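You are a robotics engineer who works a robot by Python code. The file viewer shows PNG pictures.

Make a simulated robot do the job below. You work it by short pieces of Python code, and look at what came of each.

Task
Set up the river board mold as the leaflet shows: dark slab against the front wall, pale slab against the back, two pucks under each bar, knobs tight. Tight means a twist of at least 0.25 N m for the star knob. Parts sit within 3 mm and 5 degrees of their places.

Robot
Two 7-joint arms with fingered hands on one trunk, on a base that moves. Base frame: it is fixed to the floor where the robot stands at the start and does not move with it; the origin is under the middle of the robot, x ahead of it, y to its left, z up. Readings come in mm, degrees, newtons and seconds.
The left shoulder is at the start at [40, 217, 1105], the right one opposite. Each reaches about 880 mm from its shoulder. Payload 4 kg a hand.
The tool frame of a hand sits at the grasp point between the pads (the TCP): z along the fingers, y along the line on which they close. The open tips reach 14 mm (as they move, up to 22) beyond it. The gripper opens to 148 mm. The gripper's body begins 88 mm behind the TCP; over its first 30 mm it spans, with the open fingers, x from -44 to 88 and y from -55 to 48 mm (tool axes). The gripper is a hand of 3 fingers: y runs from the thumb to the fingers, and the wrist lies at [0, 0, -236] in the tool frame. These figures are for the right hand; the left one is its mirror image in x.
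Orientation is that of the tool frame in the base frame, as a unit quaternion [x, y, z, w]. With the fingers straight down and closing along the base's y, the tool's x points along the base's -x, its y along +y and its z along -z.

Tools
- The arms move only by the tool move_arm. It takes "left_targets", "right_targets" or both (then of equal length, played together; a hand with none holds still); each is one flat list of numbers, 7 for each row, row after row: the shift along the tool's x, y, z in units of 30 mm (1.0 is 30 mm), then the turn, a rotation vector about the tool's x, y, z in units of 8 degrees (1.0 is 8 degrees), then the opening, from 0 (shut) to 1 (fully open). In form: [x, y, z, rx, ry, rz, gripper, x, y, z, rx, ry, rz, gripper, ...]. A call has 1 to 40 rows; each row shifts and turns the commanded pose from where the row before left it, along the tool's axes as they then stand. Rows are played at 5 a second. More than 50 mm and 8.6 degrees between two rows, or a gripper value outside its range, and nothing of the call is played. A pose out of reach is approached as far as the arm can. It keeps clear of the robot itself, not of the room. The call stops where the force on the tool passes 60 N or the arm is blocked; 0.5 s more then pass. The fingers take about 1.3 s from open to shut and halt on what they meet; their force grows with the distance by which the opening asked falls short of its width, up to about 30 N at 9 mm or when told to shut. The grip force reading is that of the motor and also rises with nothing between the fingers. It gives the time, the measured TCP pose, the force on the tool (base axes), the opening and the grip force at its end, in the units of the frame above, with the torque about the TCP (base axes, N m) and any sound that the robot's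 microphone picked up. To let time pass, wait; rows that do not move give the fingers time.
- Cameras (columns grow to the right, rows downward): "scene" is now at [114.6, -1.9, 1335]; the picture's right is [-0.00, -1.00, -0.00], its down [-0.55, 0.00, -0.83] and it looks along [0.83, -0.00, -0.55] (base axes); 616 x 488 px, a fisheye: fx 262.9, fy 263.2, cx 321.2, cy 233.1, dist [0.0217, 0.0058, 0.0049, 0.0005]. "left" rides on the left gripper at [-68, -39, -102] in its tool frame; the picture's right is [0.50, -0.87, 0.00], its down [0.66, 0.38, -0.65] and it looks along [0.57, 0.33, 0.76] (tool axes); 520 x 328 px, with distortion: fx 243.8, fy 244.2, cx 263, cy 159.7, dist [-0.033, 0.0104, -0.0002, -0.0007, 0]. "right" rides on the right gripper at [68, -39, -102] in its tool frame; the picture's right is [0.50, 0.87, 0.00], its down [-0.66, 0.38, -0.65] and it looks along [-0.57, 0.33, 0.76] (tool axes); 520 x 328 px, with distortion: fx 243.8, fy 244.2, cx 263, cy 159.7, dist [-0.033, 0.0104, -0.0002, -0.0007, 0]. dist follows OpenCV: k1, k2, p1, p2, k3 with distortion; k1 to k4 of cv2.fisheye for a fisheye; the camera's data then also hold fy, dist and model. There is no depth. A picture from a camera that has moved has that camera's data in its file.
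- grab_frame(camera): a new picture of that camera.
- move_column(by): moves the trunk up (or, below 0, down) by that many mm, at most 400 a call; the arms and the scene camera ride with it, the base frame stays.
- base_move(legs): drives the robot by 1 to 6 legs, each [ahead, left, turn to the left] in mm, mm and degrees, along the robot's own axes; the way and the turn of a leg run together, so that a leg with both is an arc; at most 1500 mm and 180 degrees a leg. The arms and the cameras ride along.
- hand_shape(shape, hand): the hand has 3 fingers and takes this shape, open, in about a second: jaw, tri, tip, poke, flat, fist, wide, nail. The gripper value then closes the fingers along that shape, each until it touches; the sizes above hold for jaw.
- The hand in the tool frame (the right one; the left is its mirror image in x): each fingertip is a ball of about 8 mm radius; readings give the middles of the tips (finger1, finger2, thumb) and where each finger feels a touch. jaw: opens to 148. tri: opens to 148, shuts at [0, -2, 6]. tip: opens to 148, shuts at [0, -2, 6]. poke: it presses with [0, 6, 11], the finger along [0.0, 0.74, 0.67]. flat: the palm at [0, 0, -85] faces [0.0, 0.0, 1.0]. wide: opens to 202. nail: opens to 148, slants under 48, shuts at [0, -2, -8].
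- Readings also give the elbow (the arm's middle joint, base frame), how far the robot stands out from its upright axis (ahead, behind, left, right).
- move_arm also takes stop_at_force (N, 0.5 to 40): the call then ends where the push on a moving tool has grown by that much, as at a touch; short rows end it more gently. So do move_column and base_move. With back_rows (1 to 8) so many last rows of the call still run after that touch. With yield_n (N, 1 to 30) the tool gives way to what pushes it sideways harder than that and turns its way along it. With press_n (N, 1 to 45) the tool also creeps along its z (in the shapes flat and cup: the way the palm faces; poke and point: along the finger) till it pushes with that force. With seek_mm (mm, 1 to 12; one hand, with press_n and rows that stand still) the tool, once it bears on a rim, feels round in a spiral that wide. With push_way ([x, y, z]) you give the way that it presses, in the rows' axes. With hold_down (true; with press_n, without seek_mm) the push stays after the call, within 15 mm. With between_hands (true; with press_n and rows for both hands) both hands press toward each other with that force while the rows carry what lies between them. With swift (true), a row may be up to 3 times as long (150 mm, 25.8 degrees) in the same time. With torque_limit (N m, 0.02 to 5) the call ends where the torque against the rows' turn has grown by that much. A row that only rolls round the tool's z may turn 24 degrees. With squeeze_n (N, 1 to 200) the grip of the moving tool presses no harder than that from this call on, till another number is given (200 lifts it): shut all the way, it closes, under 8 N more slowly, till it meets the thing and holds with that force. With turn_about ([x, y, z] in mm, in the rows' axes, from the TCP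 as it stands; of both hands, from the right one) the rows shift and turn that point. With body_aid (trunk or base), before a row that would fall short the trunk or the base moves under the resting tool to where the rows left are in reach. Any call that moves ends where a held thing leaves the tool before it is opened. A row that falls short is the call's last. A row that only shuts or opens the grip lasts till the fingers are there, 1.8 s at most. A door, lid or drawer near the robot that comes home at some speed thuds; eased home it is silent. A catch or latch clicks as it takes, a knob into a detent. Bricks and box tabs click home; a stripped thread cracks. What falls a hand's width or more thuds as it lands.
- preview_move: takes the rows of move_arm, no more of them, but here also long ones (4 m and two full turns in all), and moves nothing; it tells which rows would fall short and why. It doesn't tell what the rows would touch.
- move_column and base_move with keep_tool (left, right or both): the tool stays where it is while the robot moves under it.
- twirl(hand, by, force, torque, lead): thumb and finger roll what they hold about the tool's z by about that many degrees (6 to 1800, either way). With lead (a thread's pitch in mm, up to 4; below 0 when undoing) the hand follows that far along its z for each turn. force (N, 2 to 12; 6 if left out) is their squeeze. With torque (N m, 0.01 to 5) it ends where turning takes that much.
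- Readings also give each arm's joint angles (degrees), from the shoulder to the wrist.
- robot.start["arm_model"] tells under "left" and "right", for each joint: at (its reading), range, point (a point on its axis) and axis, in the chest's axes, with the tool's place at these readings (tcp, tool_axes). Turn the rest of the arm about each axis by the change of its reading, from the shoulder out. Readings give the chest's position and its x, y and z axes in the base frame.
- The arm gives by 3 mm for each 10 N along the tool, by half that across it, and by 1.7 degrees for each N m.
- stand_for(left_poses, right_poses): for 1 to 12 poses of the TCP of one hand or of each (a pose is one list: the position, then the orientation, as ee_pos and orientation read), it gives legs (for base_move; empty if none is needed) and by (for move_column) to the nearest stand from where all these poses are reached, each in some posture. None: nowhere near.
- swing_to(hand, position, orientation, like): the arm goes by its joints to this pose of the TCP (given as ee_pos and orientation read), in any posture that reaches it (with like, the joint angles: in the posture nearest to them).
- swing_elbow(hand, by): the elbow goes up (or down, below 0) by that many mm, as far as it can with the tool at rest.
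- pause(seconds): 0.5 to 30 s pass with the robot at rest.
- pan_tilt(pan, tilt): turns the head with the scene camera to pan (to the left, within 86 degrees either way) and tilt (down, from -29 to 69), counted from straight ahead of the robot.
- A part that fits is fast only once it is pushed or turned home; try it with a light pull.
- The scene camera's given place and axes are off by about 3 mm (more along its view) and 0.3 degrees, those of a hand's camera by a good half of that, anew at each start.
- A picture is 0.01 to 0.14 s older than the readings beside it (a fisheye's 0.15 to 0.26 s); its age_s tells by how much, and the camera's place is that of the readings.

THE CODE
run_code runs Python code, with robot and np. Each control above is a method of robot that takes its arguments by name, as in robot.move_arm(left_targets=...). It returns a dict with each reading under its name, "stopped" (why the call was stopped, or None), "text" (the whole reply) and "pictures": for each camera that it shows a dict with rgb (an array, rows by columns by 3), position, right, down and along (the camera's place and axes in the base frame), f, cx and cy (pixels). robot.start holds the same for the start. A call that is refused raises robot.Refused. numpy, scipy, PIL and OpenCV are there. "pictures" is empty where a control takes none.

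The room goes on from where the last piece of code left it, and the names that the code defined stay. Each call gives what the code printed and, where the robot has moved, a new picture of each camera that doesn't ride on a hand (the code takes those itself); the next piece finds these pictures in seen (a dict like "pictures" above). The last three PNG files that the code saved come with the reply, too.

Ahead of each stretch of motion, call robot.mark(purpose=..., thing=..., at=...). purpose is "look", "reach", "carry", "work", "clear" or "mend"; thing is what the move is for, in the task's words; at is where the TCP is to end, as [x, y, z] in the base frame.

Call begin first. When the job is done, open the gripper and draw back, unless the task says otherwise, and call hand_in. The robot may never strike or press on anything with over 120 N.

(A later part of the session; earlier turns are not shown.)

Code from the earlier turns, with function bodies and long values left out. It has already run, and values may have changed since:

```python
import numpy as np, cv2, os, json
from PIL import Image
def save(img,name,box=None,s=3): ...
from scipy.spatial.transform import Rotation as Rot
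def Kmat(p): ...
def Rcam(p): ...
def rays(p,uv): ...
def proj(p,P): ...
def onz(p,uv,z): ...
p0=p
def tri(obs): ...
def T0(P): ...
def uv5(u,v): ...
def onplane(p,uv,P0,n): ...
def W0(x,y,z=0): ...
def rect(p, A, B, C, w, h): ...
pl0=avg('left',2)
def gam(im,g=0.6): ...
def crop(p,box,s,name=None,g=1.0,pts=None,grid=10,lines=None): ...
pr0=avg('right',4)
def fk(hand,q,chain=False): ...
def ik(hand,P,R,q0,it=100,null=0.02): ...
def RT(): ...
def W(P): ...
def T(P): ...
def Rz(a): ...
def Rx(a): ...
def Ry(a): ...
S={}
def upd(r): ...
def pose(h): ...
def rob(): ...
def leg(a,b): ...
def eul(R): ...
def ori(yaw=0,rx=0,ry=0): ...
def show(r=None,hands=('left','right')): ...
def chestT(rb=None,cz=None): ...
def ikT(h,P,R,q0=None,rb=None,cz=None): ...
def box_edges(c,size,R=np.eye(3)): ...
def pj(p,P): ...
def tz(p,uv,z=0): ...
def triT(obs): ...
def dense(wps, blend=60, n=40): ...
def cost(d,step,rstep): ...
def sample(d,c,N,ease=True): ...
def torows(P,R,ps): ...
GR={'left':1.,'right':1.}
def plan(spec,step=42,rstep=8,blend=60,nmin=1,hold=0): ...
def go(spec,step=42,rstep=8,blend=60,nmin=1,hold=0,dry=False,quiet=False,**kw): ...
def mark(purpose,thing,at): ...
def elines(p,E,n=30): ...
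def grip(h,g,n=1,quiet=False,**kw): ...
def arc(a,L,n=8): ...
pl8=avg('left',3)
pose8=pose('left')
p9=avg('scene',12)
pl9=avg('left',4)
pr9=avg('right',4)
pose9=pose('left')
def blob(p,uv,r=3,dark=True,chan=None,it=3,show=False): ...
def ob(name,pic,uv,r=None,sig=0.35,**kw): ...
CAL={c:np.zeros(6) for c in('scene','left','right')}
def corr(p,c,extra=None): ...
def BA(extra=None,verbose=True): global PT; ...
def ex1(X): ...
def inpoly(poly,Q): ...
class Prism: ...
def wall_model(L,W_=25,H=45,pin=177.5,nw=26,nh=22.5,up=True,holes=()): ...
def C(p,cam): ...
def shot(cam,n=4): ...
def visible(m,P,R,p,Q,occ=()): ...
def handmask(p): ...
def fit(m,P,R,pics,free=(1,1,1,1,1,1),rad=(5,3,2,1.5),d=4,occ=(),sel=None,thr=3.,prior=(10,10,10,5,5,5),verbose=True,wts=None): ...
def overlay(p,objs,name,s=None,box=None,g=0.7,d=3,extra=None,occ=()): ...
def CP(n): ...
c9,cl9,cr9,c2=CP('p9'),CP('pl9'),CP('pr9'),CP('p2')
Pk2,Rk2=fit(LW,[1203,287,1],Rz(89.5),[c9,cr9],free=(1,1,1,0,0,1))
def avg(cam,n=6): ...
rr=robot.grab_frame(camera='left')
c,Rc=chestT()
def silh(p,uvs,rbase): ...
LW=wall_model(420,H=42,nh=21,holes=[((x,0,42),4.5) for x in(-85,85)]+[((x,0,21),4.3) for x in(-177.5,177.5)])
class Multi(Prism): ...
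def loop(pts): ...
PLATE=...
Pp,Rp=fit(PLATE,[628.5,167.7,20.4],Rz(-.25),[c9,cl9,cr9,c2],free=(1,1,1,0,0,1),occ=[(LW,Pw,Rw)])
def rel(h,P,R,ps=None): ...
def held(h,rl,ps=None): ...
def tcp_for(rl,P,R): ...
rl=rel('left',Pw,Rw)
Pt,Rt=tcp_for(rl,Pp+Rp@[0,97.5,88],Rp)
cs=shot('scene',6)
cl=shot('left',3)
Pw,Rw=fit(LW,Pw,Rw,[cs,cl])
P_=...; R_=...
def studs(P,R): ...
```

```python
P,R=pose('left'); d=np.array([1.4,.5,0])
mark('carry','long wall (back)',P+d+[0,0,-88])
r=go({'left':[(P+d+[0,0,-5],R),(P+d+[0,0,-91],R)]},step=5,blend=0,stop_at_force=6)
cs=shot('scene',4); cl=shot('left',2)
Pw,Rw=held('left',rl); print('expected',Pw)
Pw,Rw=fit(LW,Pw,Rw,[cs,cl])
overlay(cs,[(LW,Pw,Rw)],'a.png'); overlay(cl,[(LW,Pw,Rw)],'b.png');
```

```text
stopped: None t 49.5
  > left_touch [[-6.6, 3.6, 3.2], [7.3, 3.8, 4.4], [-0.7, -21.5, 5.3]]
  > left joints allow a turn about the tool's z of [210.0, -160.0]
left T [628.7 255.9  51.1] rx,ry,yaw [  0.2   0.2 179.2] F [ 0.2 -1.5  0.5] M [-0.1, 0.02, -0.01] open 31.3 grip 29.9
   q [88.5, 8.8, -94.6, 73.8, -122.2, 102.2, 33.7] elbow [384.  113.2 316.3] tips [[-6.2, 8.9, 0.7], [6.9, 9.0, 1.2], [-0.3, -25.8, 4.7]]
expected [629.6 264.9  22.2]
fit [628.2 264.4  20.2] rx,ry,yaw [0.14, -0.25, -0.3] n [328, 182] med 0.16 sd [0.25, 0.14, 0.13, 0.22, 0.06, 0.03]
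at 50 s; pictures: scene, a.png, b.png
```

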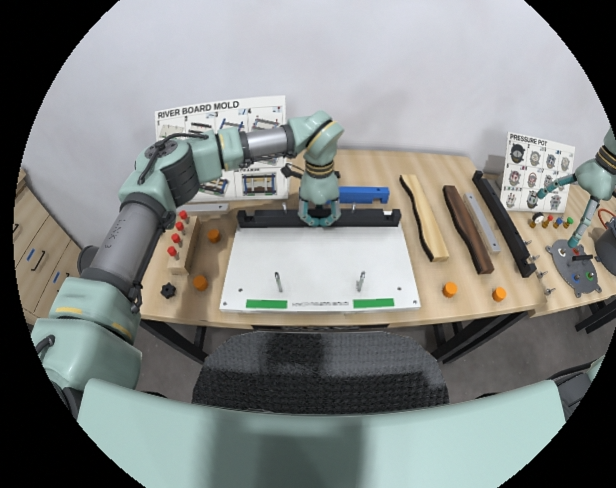

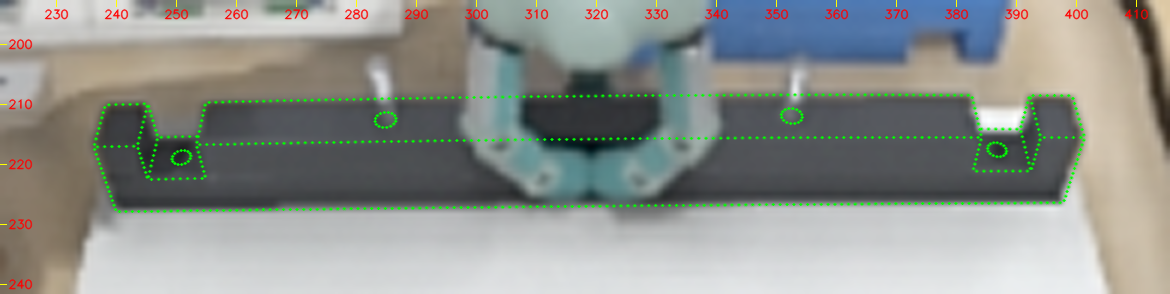

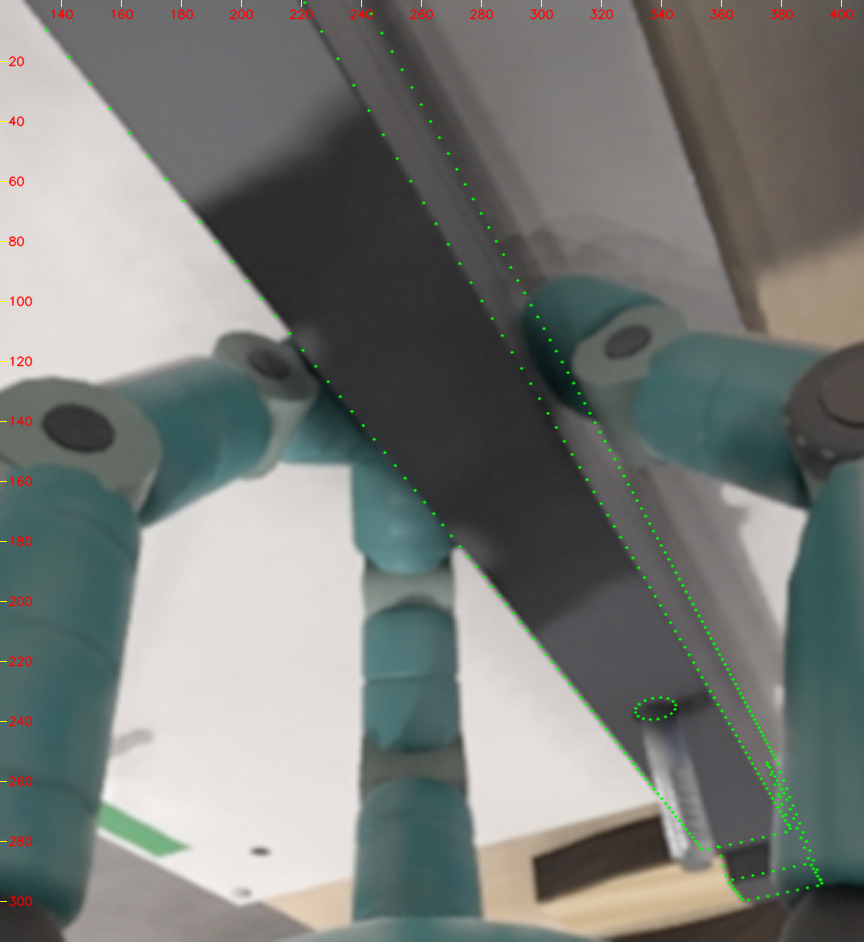

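```python
P,R=pose('left')
mark('clear','long wall (back)',P+[-25,0,100])
r=grip('left',.4,quiet=True)
r=go({'left':[(P+[0,0,60],R,.45),(P+[-25,0,100],ori(190),.6)]},step=35,blend=30)
goal=[605,-268,90]
mark('reach','long wall (front)',pose('right')[0]+[-24,36,0])
r=upd(robot.base_move(legs=[leg(rob(),goal)])); show(r); print(rob())
cs=shot('scene',8); cr=shot('right',3)
Pb,Rb=fit(LW,Pw,Rw,[cs],free=(1,1,0,0,0,1))
Pp_,Rp_=fit(PLATE,Pp,Rp,[cs],free=(1,1,0,0,0,1),occ=[(LW,Pb,Rb)])
Pk2,Rk2=fit(LW,[1203,288,3.3],Rz(89.5),[cs,cr],free=(1,1,1,0,0,1))
print('knob4',triT([(c9,(334.5,174.3)),(cr9,(359.5,264.5))]),tz(c9,[(334.5,174.3)],24))
```

```text
stopped: None t 52.9
  > left joints allow a turn about the tool's z of [210.0, -150.0]
left T [604.5 256.2 148.3] rx,ry,yaw [  -0.2   -0.2 -169.9] F [ 0.5 -0.4 -0.2] M [0.04, -0.0, 0.02] open 87.7 grip 0.1
   q [98.2, 12.5, -92.4, 76.0, -118.0, 110.9, 38.8] elbow [361.3 106.2 378.1] tips [[-45.2, 25.5, 5.2], [45.0, 25.9, 6.2], [0.1, -51.6, 7.2]]
stopped: None t 54.6
left T [577.6 280.9 147.7] rx,ry,yaw [  -0.1   -0.1 -168.8] F [-0.5 -1.  -0.1] M [0.01, 0.04, 0.03] open 87.7 grip 0.1
   q [98.2, 12.4, -92.4, 76.2, -118.0, 110.9, 38.9] elbow [340.6 126.9 376.7] tips [[-45.2, 25.5, 5.2], [45.0, 25.9, 6.2], [0.1, -51.6, 7.2]]
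right T [1165.9  136.   228.8] rx,ry,yaw [-0.   0.2 90. ] F [ 0.1  0.  -0.5] M [0.02, 0.0, -0.02] open 147.9 grip 0.0
   q [-21.0, 115.1, 17.7, 84.5, -99.5, 105.6, 59.1] elbow [1148.2 -147.9  468.6] tips [[71.2, 40.8, 6.1], [-70.9, 41.0, 6.2], [0.0, -81.6, 6.1]]
[ 601.  -274.4   90. ]
fit [629.8 264.4  20.2] rx,ry,yaw [0.14, -0.25, -0.48] n [369] med 0.22 sd [0.24, 0.18, 0.0, 0.0, 0.0, 0.1]
fit [629.4 164.3  20.3] rx,ry,yaw [0.0, 0.0, -0.26] n [274] med 0.18 sd [0.15, 0.19, 0.0, 0.0, 0.0, 0.06]
fit [1204.5  286.2    3. ] rx,ry,yaw [0.0, 0.0, 89.41] n [422, 257] med 0.11 sd [0.06, 0.2, 0.15, 0.0, 0.0, 0.03]
knob4 (array([678.6, 475. ,  17.9]), [array([-0. ,  0.7]), array([-0.2,  0.8])]) [[678.2 470.6  24. ]]
at 55 s; pictures: scene
```

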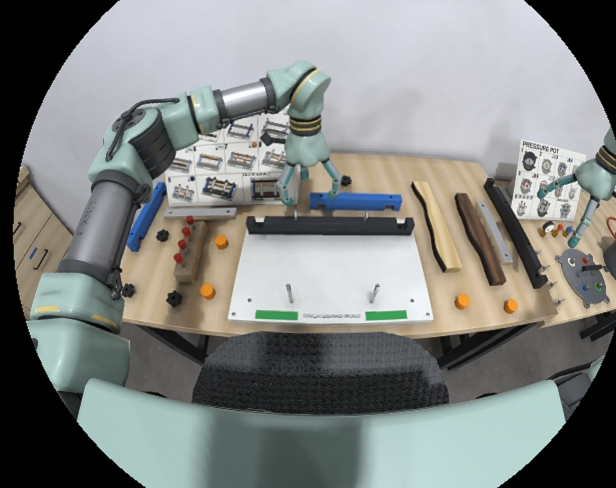

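```python
cs10,cr10=cs,cr
overlay(cs,[(LW,Pb,Rb),(PLATE,Pp_,Rp_)],'a.png')
LBL=np.array([117.7,381.4,2]); LTL=np.array([111,522.7,266.4]); LBR=tz(c9,[(288.5,198.7)],3)[0]; print(LBR, np.linalg.norm(LTL-LBL))
LTL=LBL+[0,141,264]
def leafP(u,v): return LBL+u*(LBR-LBL)+(1-v)*(LTL-LBL)
CAMT={}
for h,c_ in(('left',cl),('right',cr)):
    ps_=pose(h) if h=='right' else pose9; c_=c_ if h=='right' else cl9
    CAMT[h]=(ps_[1].T@(T(c_['position'])-ps_[0]),ps_[1].T@RT().T@Rcam(c_),c_)
def virt(h,P,R):
    t,Rc,p=CAMT[h]; q=dict(p); q['position']=W(np.array(P)+R@t); q['right'],q['down'],q['along']=(RT()@R@Rc).T; return q
ims=[]
for P,R in (([420,335,120],ori(290)),([400,330,150],ori(285)),([430,320,110],ori(300)),([400,350,150],ori(280,10))):
    v=virt('left',P,R); v['rgb']=pl0['rgb']
    E=[]
    for u0,u1,v0,v1 in((.5,.74,.39,.67),(.62,.97,.7,.97),(.27,.6,.7,.97),(.74,.97,.39,.67)):
        E+=loop([leafP(u0,v0),leafP(u1,v0),leafP(u1,v1),leafP(u0,v1)])
    ims.append(crop(v,(0,0,520,328),1,None,lines=elines(v,E),grid=0)); print(ikT('left',P,R)[:2])
Image.fromarray(np.vstack([np.hstack(ims[:2]),np.hstack(ims[2:])])).save('b.png')
```

```text
[537.4 381.    3. ] 299.86320214391094
(array([  99.5,   24.9, -103.4,   67.5, -110.1,  102.2,  119.2]), np.float64(0.0))
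(array([ 103.2,   27.3, -104.6,   68.7, -108.9,  104.7,  111.6]), np.float64(0.0))
(array([  97.8,   26.2, -101. ,   72.9, -112.9,  102.4,  133.7]), np.float64(0.0))
(array([ 102.5,   30.6, -102.2,   76.2, -114.2,   95.7,  116.1]), np.float64(0.0))
at 55 s; pictures: a.png, b.png
```

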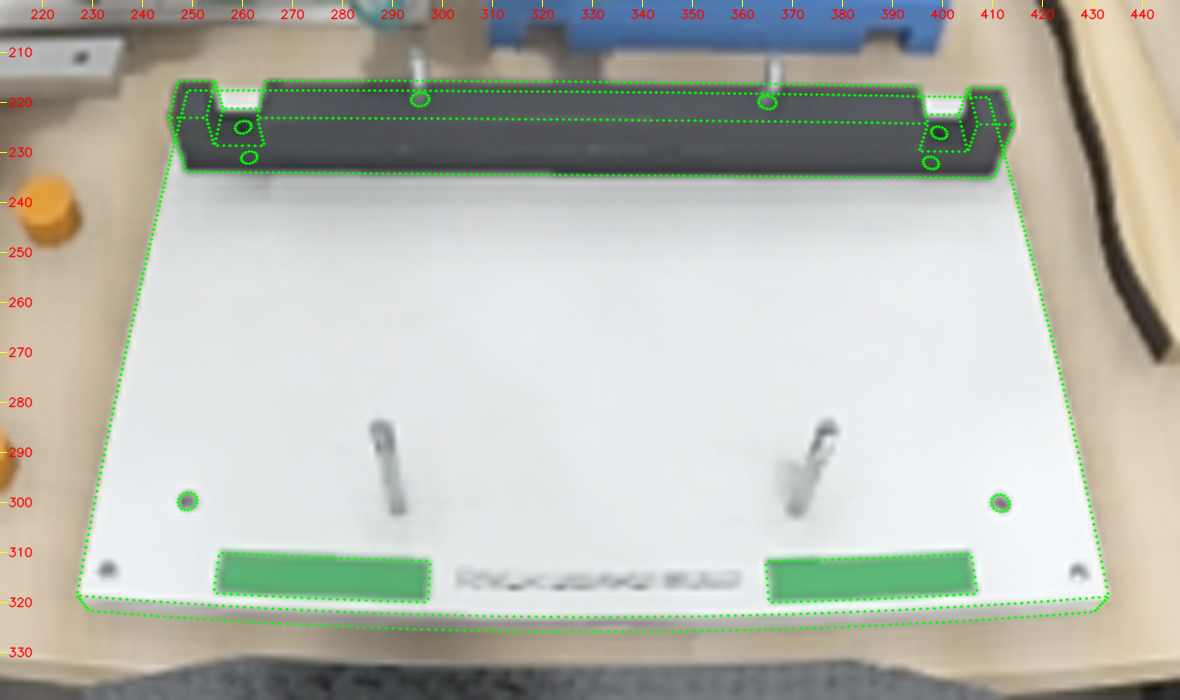

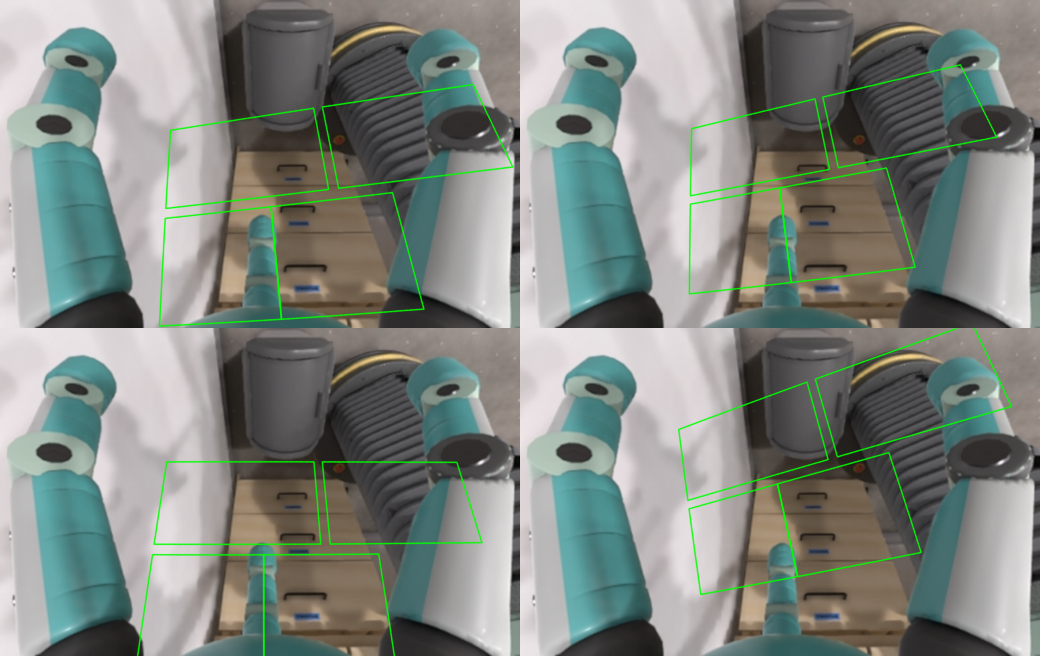

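```python
Rr=ori(89.4,6,0); Gk2=np.array([1204.5-9.3,286.2,33])
mark('reach','long wall (front)',Gk2+[0,-5,50])
r=go({'left':[([500,310,150],ori(235),.9),([405,335,145],ori(283),1)],'right':[(Gk2+[-5,-40,110],Rr,.45),(Gk2+[0,-5,50],Rr,.42,.6)]})
cl11=shot('left',8); cr11=shot('right',3); cs11=shot('scene',4)
def rectT(p,A,B,C_,w,h,interp=cv2.INTER_CUBIC):
    u,v=np.meshgrid(np.linspace(0,1,w),np.linspace(0,1,h))
    P=A+u[...,None]*(B-A)+v[...,None]*(C_-A)
    m=pj(p,P.reshape(-1,3)).reshape(h,w,2).astype(np.float32)
    return cv2.remap(p['rgb'],m[...,0],m[...,1],interp)
Image.fromarray(rectT(cl11,leafP(.2,.35),leafP(1.02,.35),leafP(.2,1.02),1380,804)).save('a.png')
Pk2,Rk2=fit(LW,Pk2,Rk2,[cs11,cr11],free=(1,1,1,0,0,1))
overlay(cr11,[(LW,Pk2,Rk2)],'b.png',box=(0,0,520,328),s=2);
```

```text
stopped: None t 58.6
  > left joints allow a turn about the tool's z of [280.0, -80.0]
  > right joints allow a turn about the tool's z of [140.0, -220.0]
left T [404.8 336.9 144.5] rx,ry,yaw [  0.1  -0.3 -77. ] F [-0.2 -1.  -0.1] M [0.01, 0.0, -0.01] open 146.7 grip 0.0
   q [94.9, 27.9, -87.2, 69.0, -127.5, 117.8, 104.6] elbow [241.5 103.5 353.3] tips [[-71.1, 41.0, 6.4], [71.3, 40.5, 5.7], [0.1, -82.1, 6.3]]
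right T [1194.6  280.1   83.4] rx,ry,yaw [ 6.   0.  89.4] F [ 0.3  1.4 -0.7] M [-0.01, 0.0, -0.01] open 61.9 grip 0.1
   q [-63.9, 132.6, 17.5, 50.1, -56.3, 71.8, 49.3] elbow [1083.     7.8  406.3] tips [[34.4, 20.1, 6.2], [-33.8, 20.2, 6.2], [0.1, -39.8, 6.5]]
fit [1202.9  288.1    2.9] rx,ry,yaw [0.0, 0.0, 89.36] n [357, 247] med 0.15 sd [0.05, 0.3, 0.15, 0.0, 0.0, 0.03]
at 59 s; pictures: scene, a.png, b.png
```

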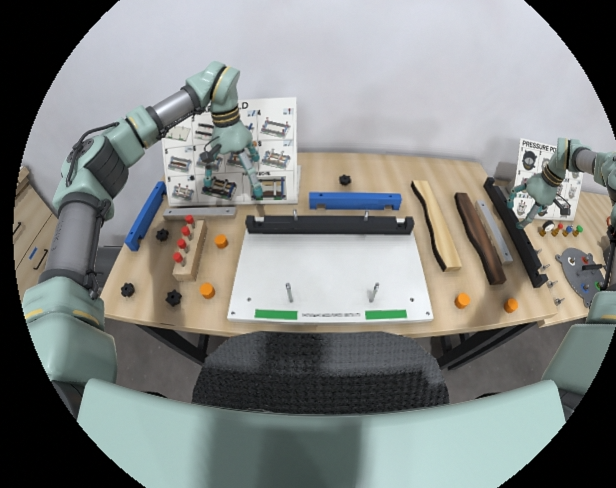

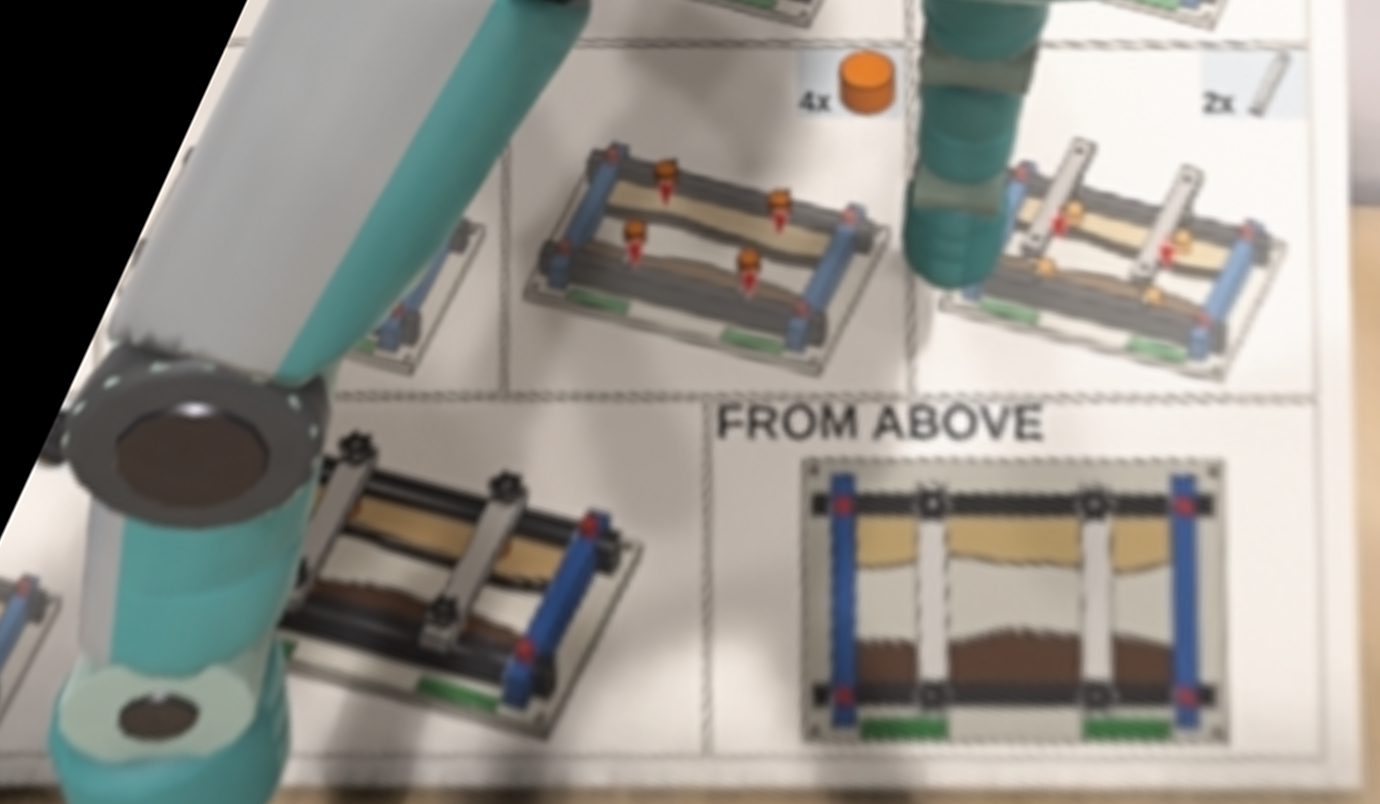

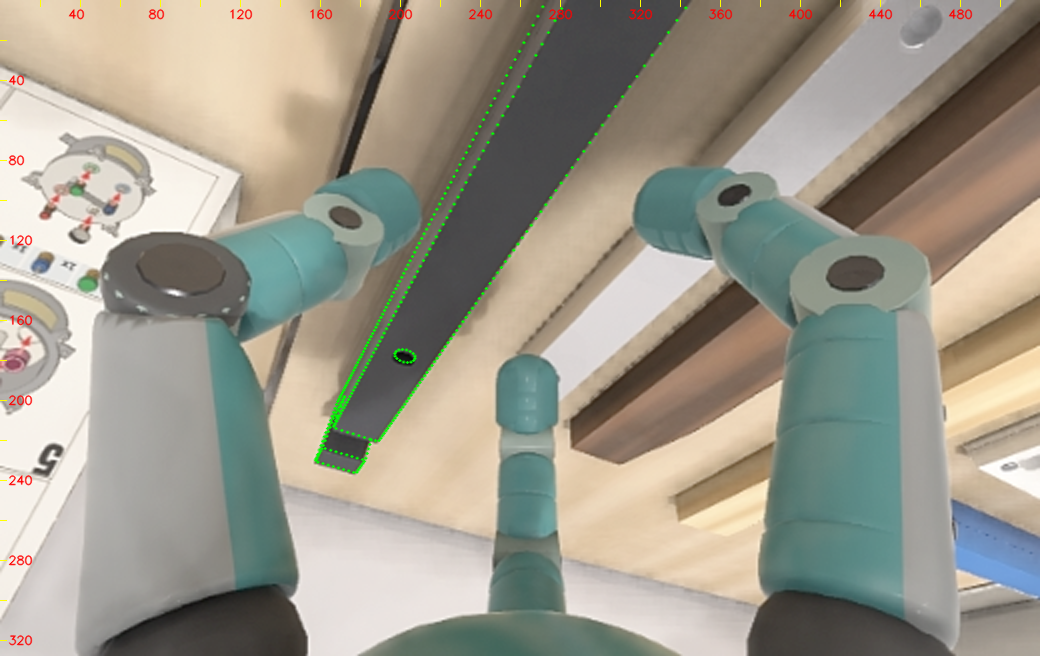

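```python
A7=rectT(cl11,leafP(.5,.45),leafP(.74,.45),leafP(.5,.68),1210,828,cv2.INTER_LANCZOS4)
A8=rectT(cl11,leafP(.74,.45),leafP(.98,.45),leafP(.74,.68),1210,828,cv2.INTER_LANCZOS4)
AT=rectT(cl11,leafP(.66,.71),leafP(.95,.71),leafP(.66,.99),1218,840,cv2.INTER_LANCZOS4)
def stretch(im):
    f=im.astype(float); lo,hi=np.percentile(f,.5),np.percentile(f,99.5); return np.clip((f-lo)/(hi-lo)*255,0,255).astype(np.uint8)
for im,n in((A7,'a'),(A8,'b'),(AT,'c')): crop({'rgb':stretch(im)},(0,0,im.shape[1],im.shape[0]),1,n+'.png',grid=50)
```

```text
at 59 s; pictures: a.png, b.png, c.png
```

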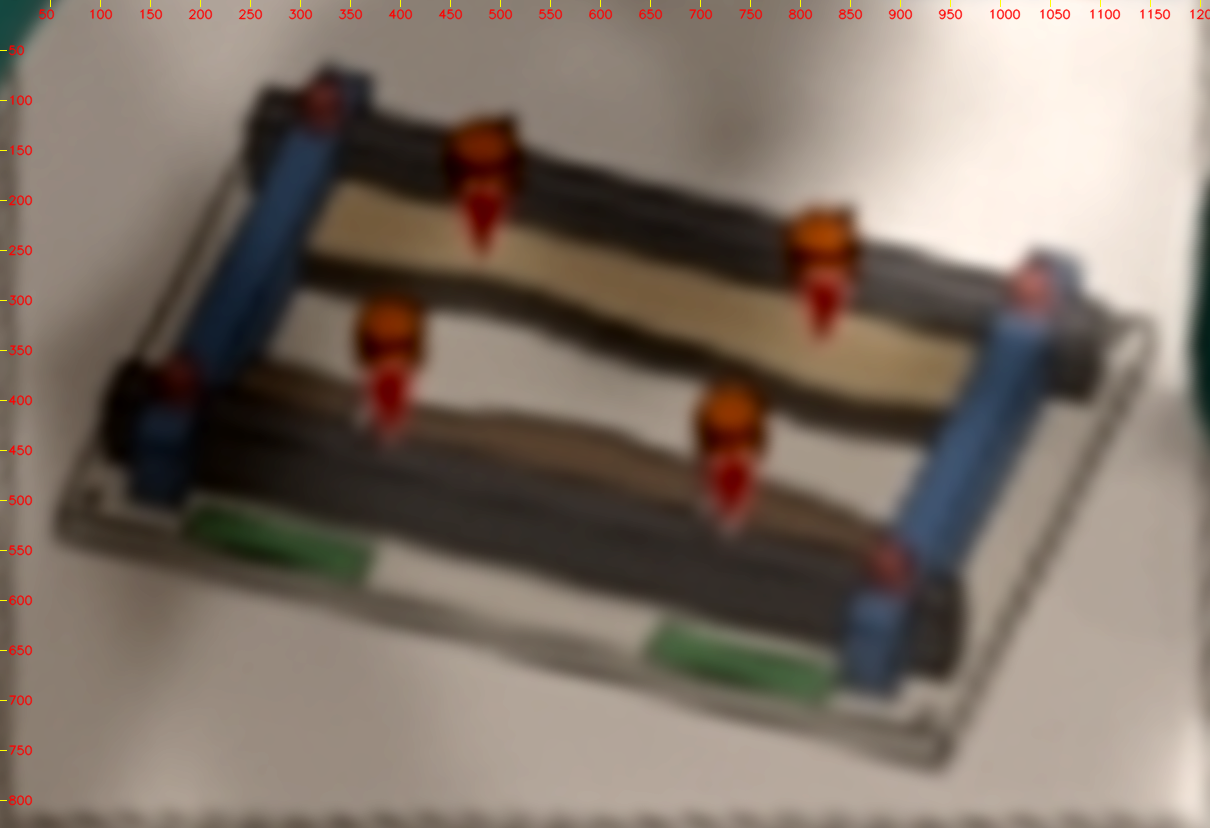

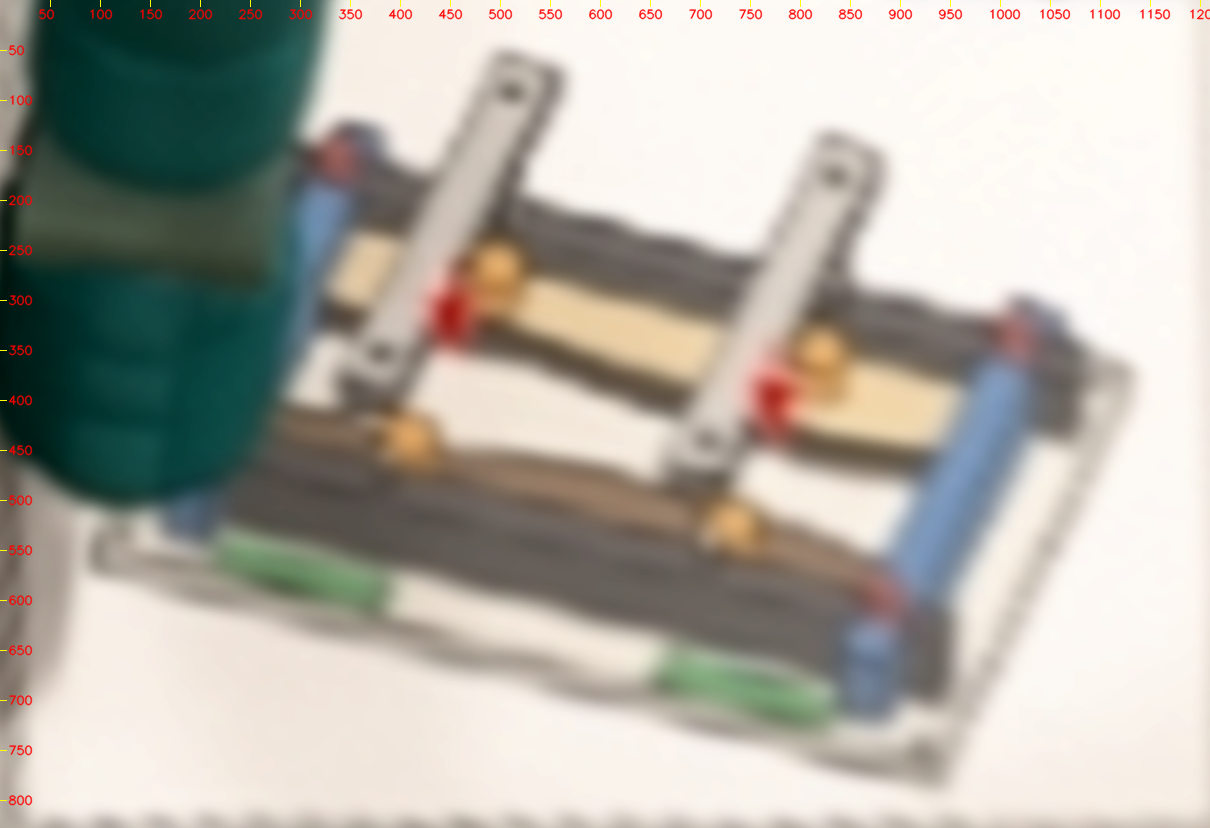

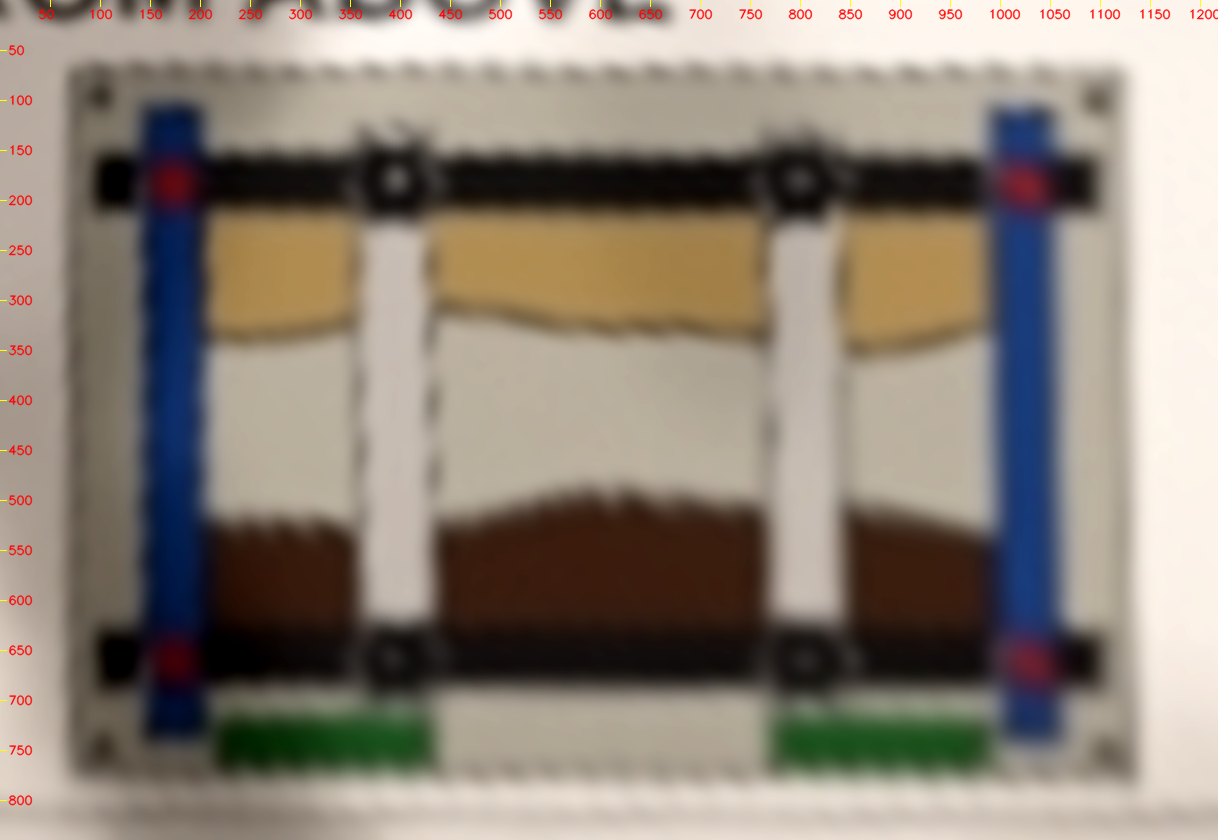

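```python
CT={'left':[],'right':[]}
def logcam(h,c_,ps=None):
    ps=ps or pose(h); t=ps[1].T@(T(c_['position'])-ps[0]); Rc=ps[1].T@RT().T@Rcam(c_); CT[h].append((t,Rc)); return t,np.degrees(Rot.from_matrix(CAMT[h][1].T@Rc).as_rotvec()).round(2).tolist()
print(logcam('left',C(pl8,'left'),pose8),logcam('left',C(pl9,'left'),pose9),logcam('left',cl11),logcam('right',cr11),CAMT['right'][0])
x1=robot.grab_frame(camera='right')['pictures']['right']; x2=robot.grab_frame(camera='right')['pictures']['right']; print(x1['position'],x2['position'],S['right_ee_pos'], r['pictures'].keys())
P1,R1=fit(LW,Pk2,Rk2,[cr11],free=(1,1,1,0,0,1)); print(rel('right',P1,R1)[0])
P1,R1=fit(LW,Pk2,Rk2,[cs11],free=(1,1,0,0,0,1))
EW=wall_model(260,H=42,pin=97.5,nh=21,up=False,holes=[((x,0,42),4.3) for x in(-97.5,97.5)])
Pe1,Re1=fit(EW,[64,330,3],Rz(90.2),[c2,CP('pl2')],free=(1,1,1,0,0,1))
Pe2,Re2=fit(EW,[702.7,372,3.5],Rz(-.5),[c9,cr9,cl9],free=(1,1,1,0,0,1))
overlay(CP('pl2'),[(EW,Pe1,Re1)],'a.png');overlay(c9,[(EW,Pe2,Re2)],'b.png');
```

```text
(array([ -64.8,  -37.6, -100.1]), [0.12, -0.01, 0.07]) (array([ -63.8,  -37.5, -101.1]), [-0.0, 0.01, -0.01]) (array([ -66. ,  -38.1, -100.5]), [0.1, -0.15, 0.05]) (array([  68.1,  -37.3, -102.5]), [-0.03, 0.03, -0.05]) [  68.8  -38.6 -100.8]
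[1818.3 -812.8 1037.8] [1818.3 -812.8 1037.8] [1825.1, -726.3, 941.9] dict_keys([])
fit [1203.   290.1    3.2] rx,ry,yaw [0.0, 0.0, 89.34] n [247] med 0.11 sd [0.08, 0.59, 0.34, 0.0, 0.0, 0.03]
[-1.6 -8.4 80.8]
fit [1202.5  287.5    2.9] rx,ry,yaw [0.0, 0.0, 89.64] n [365] med 0.11 sd [0.21, 0.33, 0.0, 0.0, 0.0, 0.09]
fit [ 64.1 330.1   3.1] rx,ry,yaw [0.0, 0.0, 89.94] n [291, 282] med 0.15 sd [0.09, 0.15, 0.11, 0.0, 0.0, 0.06]
fit [702.1 371.9   4. ] rx,ry,yaw [0.0, 0.0, -0.12] n [284, 175, 201] med 0.17 sd [0.2, 0.16, 0.17, 0.0, 0.0, 0.06]
at 59 s; pictures: a.png, b.png
```

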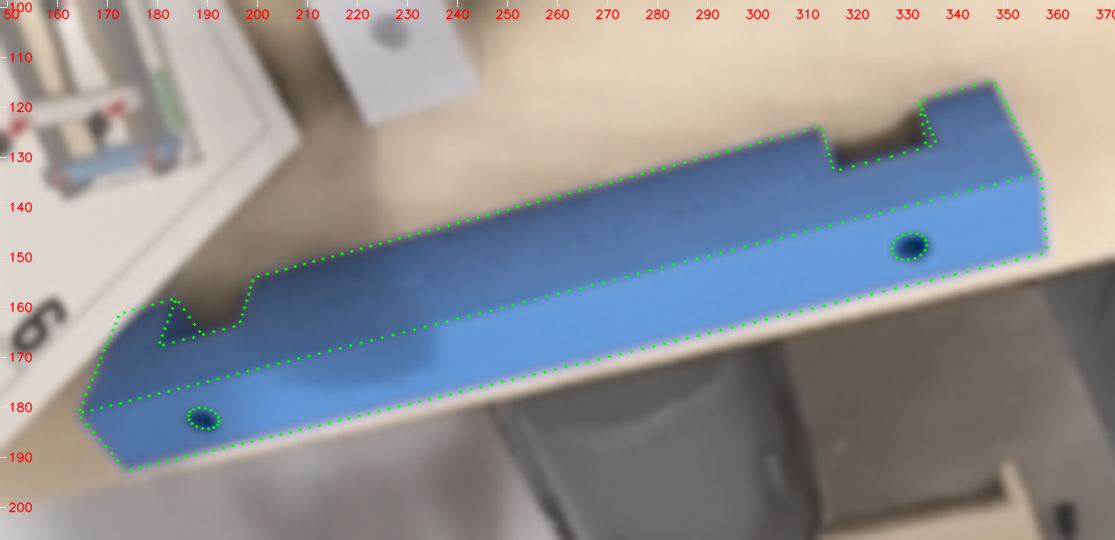

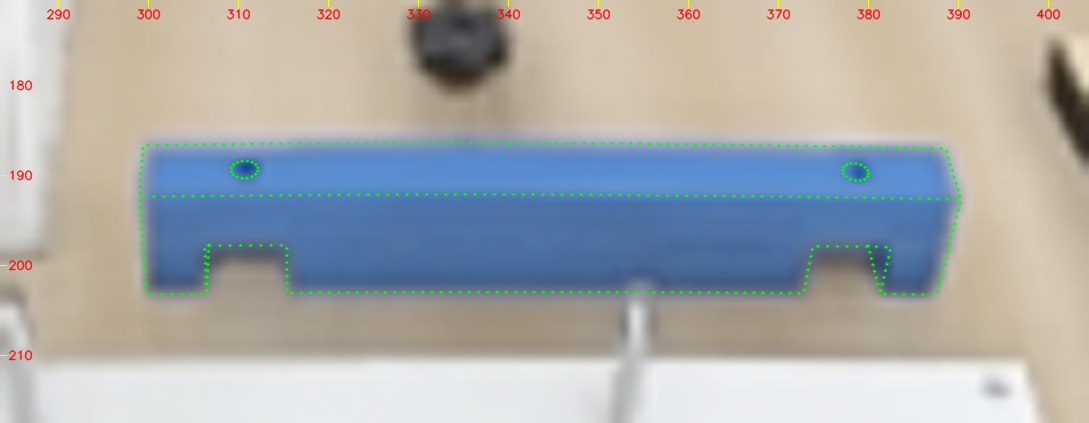

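```python
Gk2=np.array([1193.8,287.6,33]); Rl=ori(270,8,0); Ge1=np.array([73.2,329.3,33])
mark('reach','long wall (front)',Gk2)
r=go({'left':[([190,312,140],ori(273,5,0),.5),(Ge1+[0,-7,55],Rl,.42,.7)],'right':[(Gk2,Rr,.42)]})
r=grip('right',.14,n=5)
cl12=shot('left',3); print(logcam('left',cl12))
P1,R1=fit(EW,Pe1,Re1,[cl12],free=(1,1,1,0,0,1)); print(rel('left',P1,R1)[0])
overlay(cl12,[(EW,P1,R1)],'a.png',box=(0,0,520,328),s=2);
cr12=shot('right',2); print(logcam('right',cr12))
P2,R2=fit(LW,Pk2,Rk2,[cr12],free=(1,1,1,0,0,1)); print(rel('right',P2,R2)[0])
overlay(cr12,[(LW,P2,R2)],'b.png',box=(0,0,520,328),s=2);
```

```text
stopped: None t 60.6
  > right hand out of reach, approached as far as the arm can row 5 (row 5: joint 1 at its end (1 is at the shoulder); short by 6.0 mm and 0.0 degrees)
  > left joints allow a turn about the tool's z of [260.0, -110.0]
  > right joints allow a turn about the tool's z of [130.0, -220.0]
left T [225.8 314.8 136.9] rx,ry,yaw [  4.1   0.3 -85.2] F [0.1 0.5 0.1] M [-0.03, -0.01, -0.01] open 85.5 grip 0.0
   q [95.4, 48.6, -89.6, 73.9, -126.2, 111.6, 83.7] elbow [133.5  31.  348.2] tips [[-43.8, 25.3, 5.9], [43.7, 25.3, 6.8], [0.4, -50.8, 6.2]]
right T [1192.9  283.4   67.2] rx,ry,yaw [ 6.4 -0.3 89.4] F [-0.6 -0.3 -0.5] M [0.03, 0.05, -0.02] open 61.9 grip 0.0
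   q [-65.1, 138.3, 2.6, 49.5, -35.8, 65.2, 43.6] elbow [1063.5   29.5  410.7] tips [[34.4, 20.1, 6.2], [-33.8, 20.2, 6.2], [0.1, -39.8, 6.5]]
stopped: None t 63.0
  > left_mean force [0.14, -0.07, -0.04]
  > right_mean force [0.23, -0.02, 0.13]
  > right joints allow a turn about the tool's z of [130.0, -220.0]
right T [1193.1  283.5   67. ] rx,ry,yaw [ 6.4 -0.3 89.4] F [-0.6  0.4  0.8] M [-0.01, 0.05, 0.01] open 20.5 grip 0.1
   q [-65.2, 138.3, 2.6, 49.5, -35.8, 65.2, 43.6] elbow [1063.5   29.5  410.7] tips [[16.1, 8.9, 5.9], [-16.1, 8.7, 5.8], [0.3, -17.5, 5.6]]
(array([-64.8, -39.2, -99.8]), [0.13, -0.12, -0.02])
fit [ 63.5 329.    4.5] rx,ry,yaw [0.0, 0.0, 90.26] n [96] med 0.25 sd [0.7, 0.94, 0.9, 0.0, 0.0, 0.19]
[  17.7 -160.7  136.1]
(array([  67.4,  -38. , -103.3]), [-0.06, -0.0, -0.22])
fit [1202.9  291.6    3.5] rx,ry,yaw [0.0, 0.0, 89.46] n [170] med 0.11 sd [0.11, 0.74, 0.37, 0.0, 0.0, 0.03]
[-1.1 -9.5 64.1]
at 63 s; pictures: scene, a.png, b.png
```

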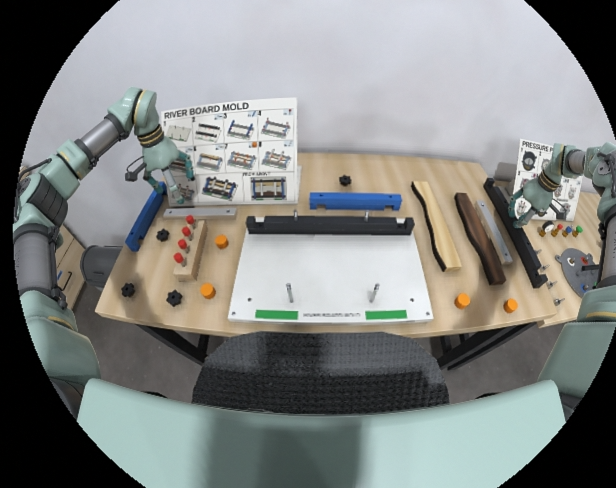

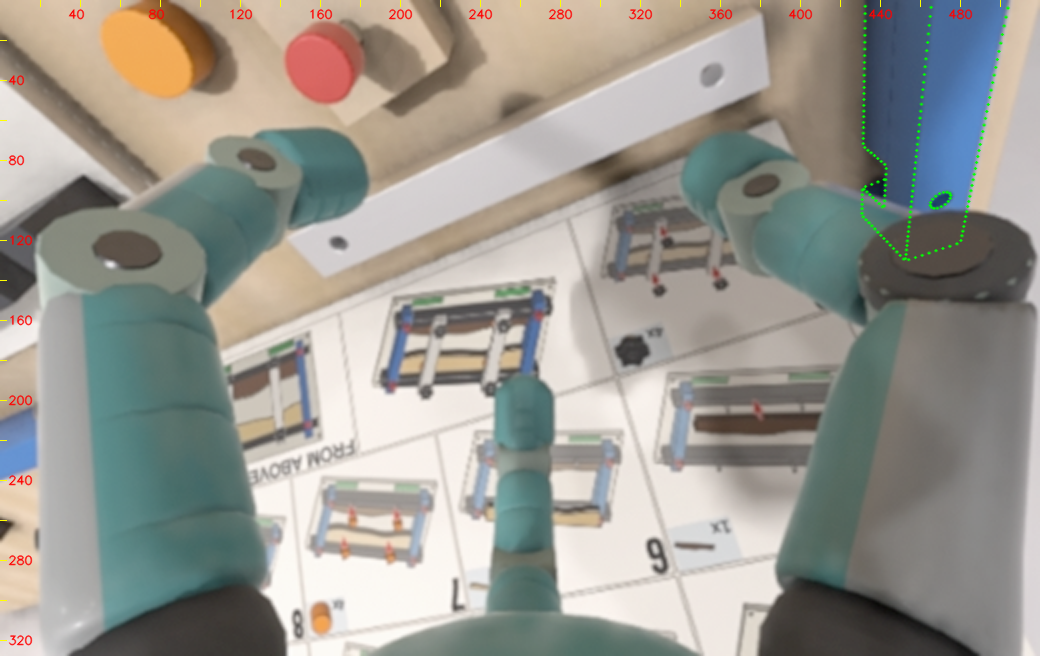

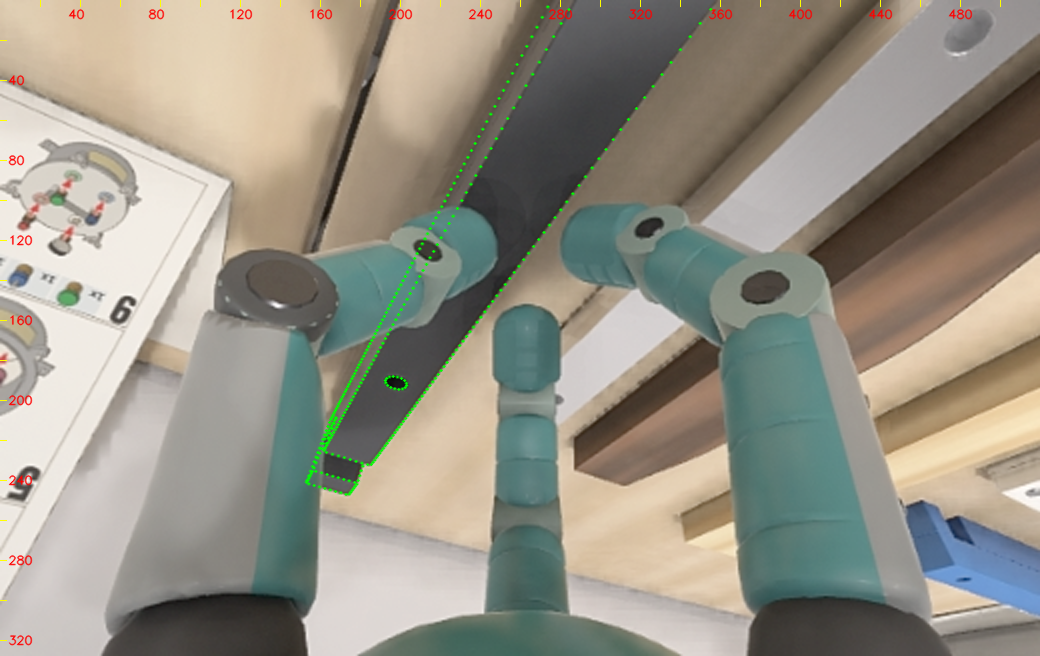

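```python
GR['left']=S['left_opening']/148
def go(spec,step=42,rstep=8,blend=60,nmin=1,hold=0,dry=False,quiet=False,check=True,**kw):
    pl=plan(spec,step,rstep,blend,nmin,hold)
    rows={h:torows(*pose(h),ps) for h,ps in pl.items()}
    N=len(next(iter(pl.values())))
    if dry or check:
        tx=robot.preview_move(**{h+'_targets':x[:280] for h,x in rows.items()})['text']
        if dry: print(N,'rows:',tx); return pl
        if 'every row is in reach' not in tx: raise RuntimeError('not moved: '+tx)
    for i in range(0,N,40):
        r=upd(robot.move_arm(**{h+'_targets':x[7*i:7*(i+40)] for h,x in rows.items()},**kw))
        for h in pl: GR[h]=pl[h][min(i+40,N)-1][2]
        short=[k for k in r if 'out of reach' in k]
        if r['stopped'] or short: break
    if not quiet or short or r['stopped']: show(r,list(spec))
    if short: raise RuntimeError('fell short')
    return r
c,Rc=chestT()
def fkT(h,q):
    P,R,pts,_=fk(h,q,True); return c+Rc@P,Rc@R,c+Rc@pts[3]
good=[95,50,-100,70,-115,105,50]
print(ikT('right',Gk2,Rr,good))
for A in([1130,60,190],[1100,30,190],[1150,100,190],[1050,30,190]):
    qa=S['right_joint angles']
    for t in np.linspace(0,1,6): qa=ikT('right',pose('right')[0]*(1-t)+np.array(A)*t,Rr,qa)[0]
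    for B in (A,[1170,150,190]):
        qb=ikT('right',B,Rr,good)[0]
        Ps=np.array([fkT('right',qa*(1-t)+qb*t)[0] for t in np.linspace(0,1,11)])
        print(A,B,qa.round(),qb.round(),'min',Ps.min(0).round(),'max',Ps.max(0).round())
print('neighbour leaflet',tz(cs11,[(514,218),(573,221)],0))
```

```text
(array([  86. ,   54.4,  -96.9,   40.9, -109. ,   90.3,   49.7]), np.float64(0.0), np.float64(0.0), array([1098.7,    2.9,  304.9]), array([1193.7,  262.9,  267.4]))
[1130, 60, 190] [1130, 60, 190] [ 11. 117. -20. 110. -91.  81.  77.] [  64.   94.  -47.  110. -128.  125.   65.] min [1130.   36.  180.] max [1147.   60.  190.]
[1130, 60, 190] [1170, 150, 190] [ 11. 117. -20. 110. -91.  81.  77.] [ 112.   80.  -98.   87. -129.  121.   56.] min [1130.   41.  130.] max [1181.  150.  190.]
[1100, 30, 190] [1100, 30, 190] [ 20. 118. -25. 120. -93.  82.  83.] [  40.  104.  -31.  120. -111.  107.   79.] min [1100.   26.  189.] max [1103.   30.  190.]
[1100, 30, 190] [1170, 150, 190] [ 20. 118. -25. 120. -93.  82.  83.] [ 112.   80.  -98.   87. -129.  121.   56.] min [1100.   28.  136.] max [1170.  150.  190.]
[1150, 100, 190] [1150, 100, 190] [ -2. 117.  -9. 100. -89.  82.  73.] [ 100.   87.  -82.  100. -133.  128.   58.] min [1150.   40.  155.] max [1191.  100.  191.]
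[1150, 100, 190] [1170, 150, 190] [ -2. 117.  -9. 100. -89.  82.  73.] [ 112.   80.  -98.   87. -129.  121.   56.] min [1150.   51.  127.] max [1205.  150.  190.]
[1050, 30, 190] [1050, 30, 190] [ 16. 117. -17. 128. -95.  83.  95.] [  73.   93.  -52.  128. -124.  126.   82.] min [1050.   12.  181.] max [1067.   30.  190.]
[1050, 30, 190] [1170, 150, 190] [ 16. 117. -17. 128. -95.  83.  95.] [ 112.   80.  -98.   87. -129.  121.   56.] min [1050.   30.  145.] max [1170.  150.  190.]
neighbour leaflet [[1256.   341.8    0. ]
 [1596.8  339.7    0. ]]
at 63 s; pictures: none, as the robot has not moved
```

```python
mark('mend','right arm posture for the long wall',[1140,90,185])
r=go({'left':[([150,315,125],ori(272,6,0),.46),(Ge1+[0,-7,55],Rl,.42,.7)],'right':[([1185,255,120],Rr,.3),([1140,90,185],Rr,.42)]})
def quat(R): return Rot.from_matrix(RT()@R).as_quat().tolist()
B=[1175,190,170]; qb=ikT('right',B,Rr,good)[0]; qa=np.array(S['right_joint angles'])
c,Rc=chestT()
print(qb,np.array([fkT('right',qa*(1-t)+qb*t)[0] for t in np.linspace(0,1,7)]))
mark('mend','right arm posture for the long wall',B)
r=upd(robot.swing_to(hand='right',position=W(B).tolist(),orientation=quat(Rr),like=qb.tolist())); show(r,['right'])
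```

```text
stopped: None t 65.6
  > left joints allow a turn about the tool's z of [230.0, -120.0]
  > right joints allow a turn about the tool's z of [120.0, -240.0]
left T [ 74.6 323.6  86.9] rx,ry,yaw [  7.9  -0.4 -90.1] F [-0.5 -0.7 -0.8] M [0.0, -0.02, 0.0] open 62.7 grip 0.1
   q [89.2, 53.1, -88.3, 51.0, -120.8, 99.0, 57.3] elbow [111.6  10.4 321.5] tips [[-33.9, 18.6, 6.0], [33.1, 18.6, 5.7], [-0.8, -38.9, 6.5]]
right T [1140.    89.3  185.5] rx,ry,yaw [ 5.9  0.3 88.9] F [-1.3 -0.4 -0.5] M [-0.01, -0.02, 0.03] open 60.4 grip 0.1
   q [-8.5, 135.9, -25.5, 104.8, -57.3, 55.3, 66.7] elbow [1085.7 -169.8  572.2] tips [[34.1, 19.9, 6.2], [-34.1, 18.9, 5.7], [0.0, -38.9, 5.9]]
[ 108.7   74.3 -100.5   78.2 -124.   112.9   57.2] [[1138.9   86.   190.2]
 [1201.2   35.9  186.4]
 [1224.9   10.6  146.2]
 [1219.1   24.3  101.2]
 [1199.1   70.6   80.3]
 [1181.   132.4  100.8]
 [1175.   190.   170. ]]
stopped: None t 70.5
right T [1174.9  190.3  169.7] rx,ry,yaw [ 5.7  0.1 89.6] F [-0.2 -0.1  0.4] M [0.0, 0.01, 0.03] open 60.5 grip 0.0
   q [106.9, 74.8, -96.8, 79.1, -126.3, 115.5, 56.4] elbow [1163.1 -112.9  361.9] tips [[34.1, 19.9, 6.2], [-34.1, 18.9, 5.7], [0.0, -38.9, 5.9]]
at 70 s; pictures: scene
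```

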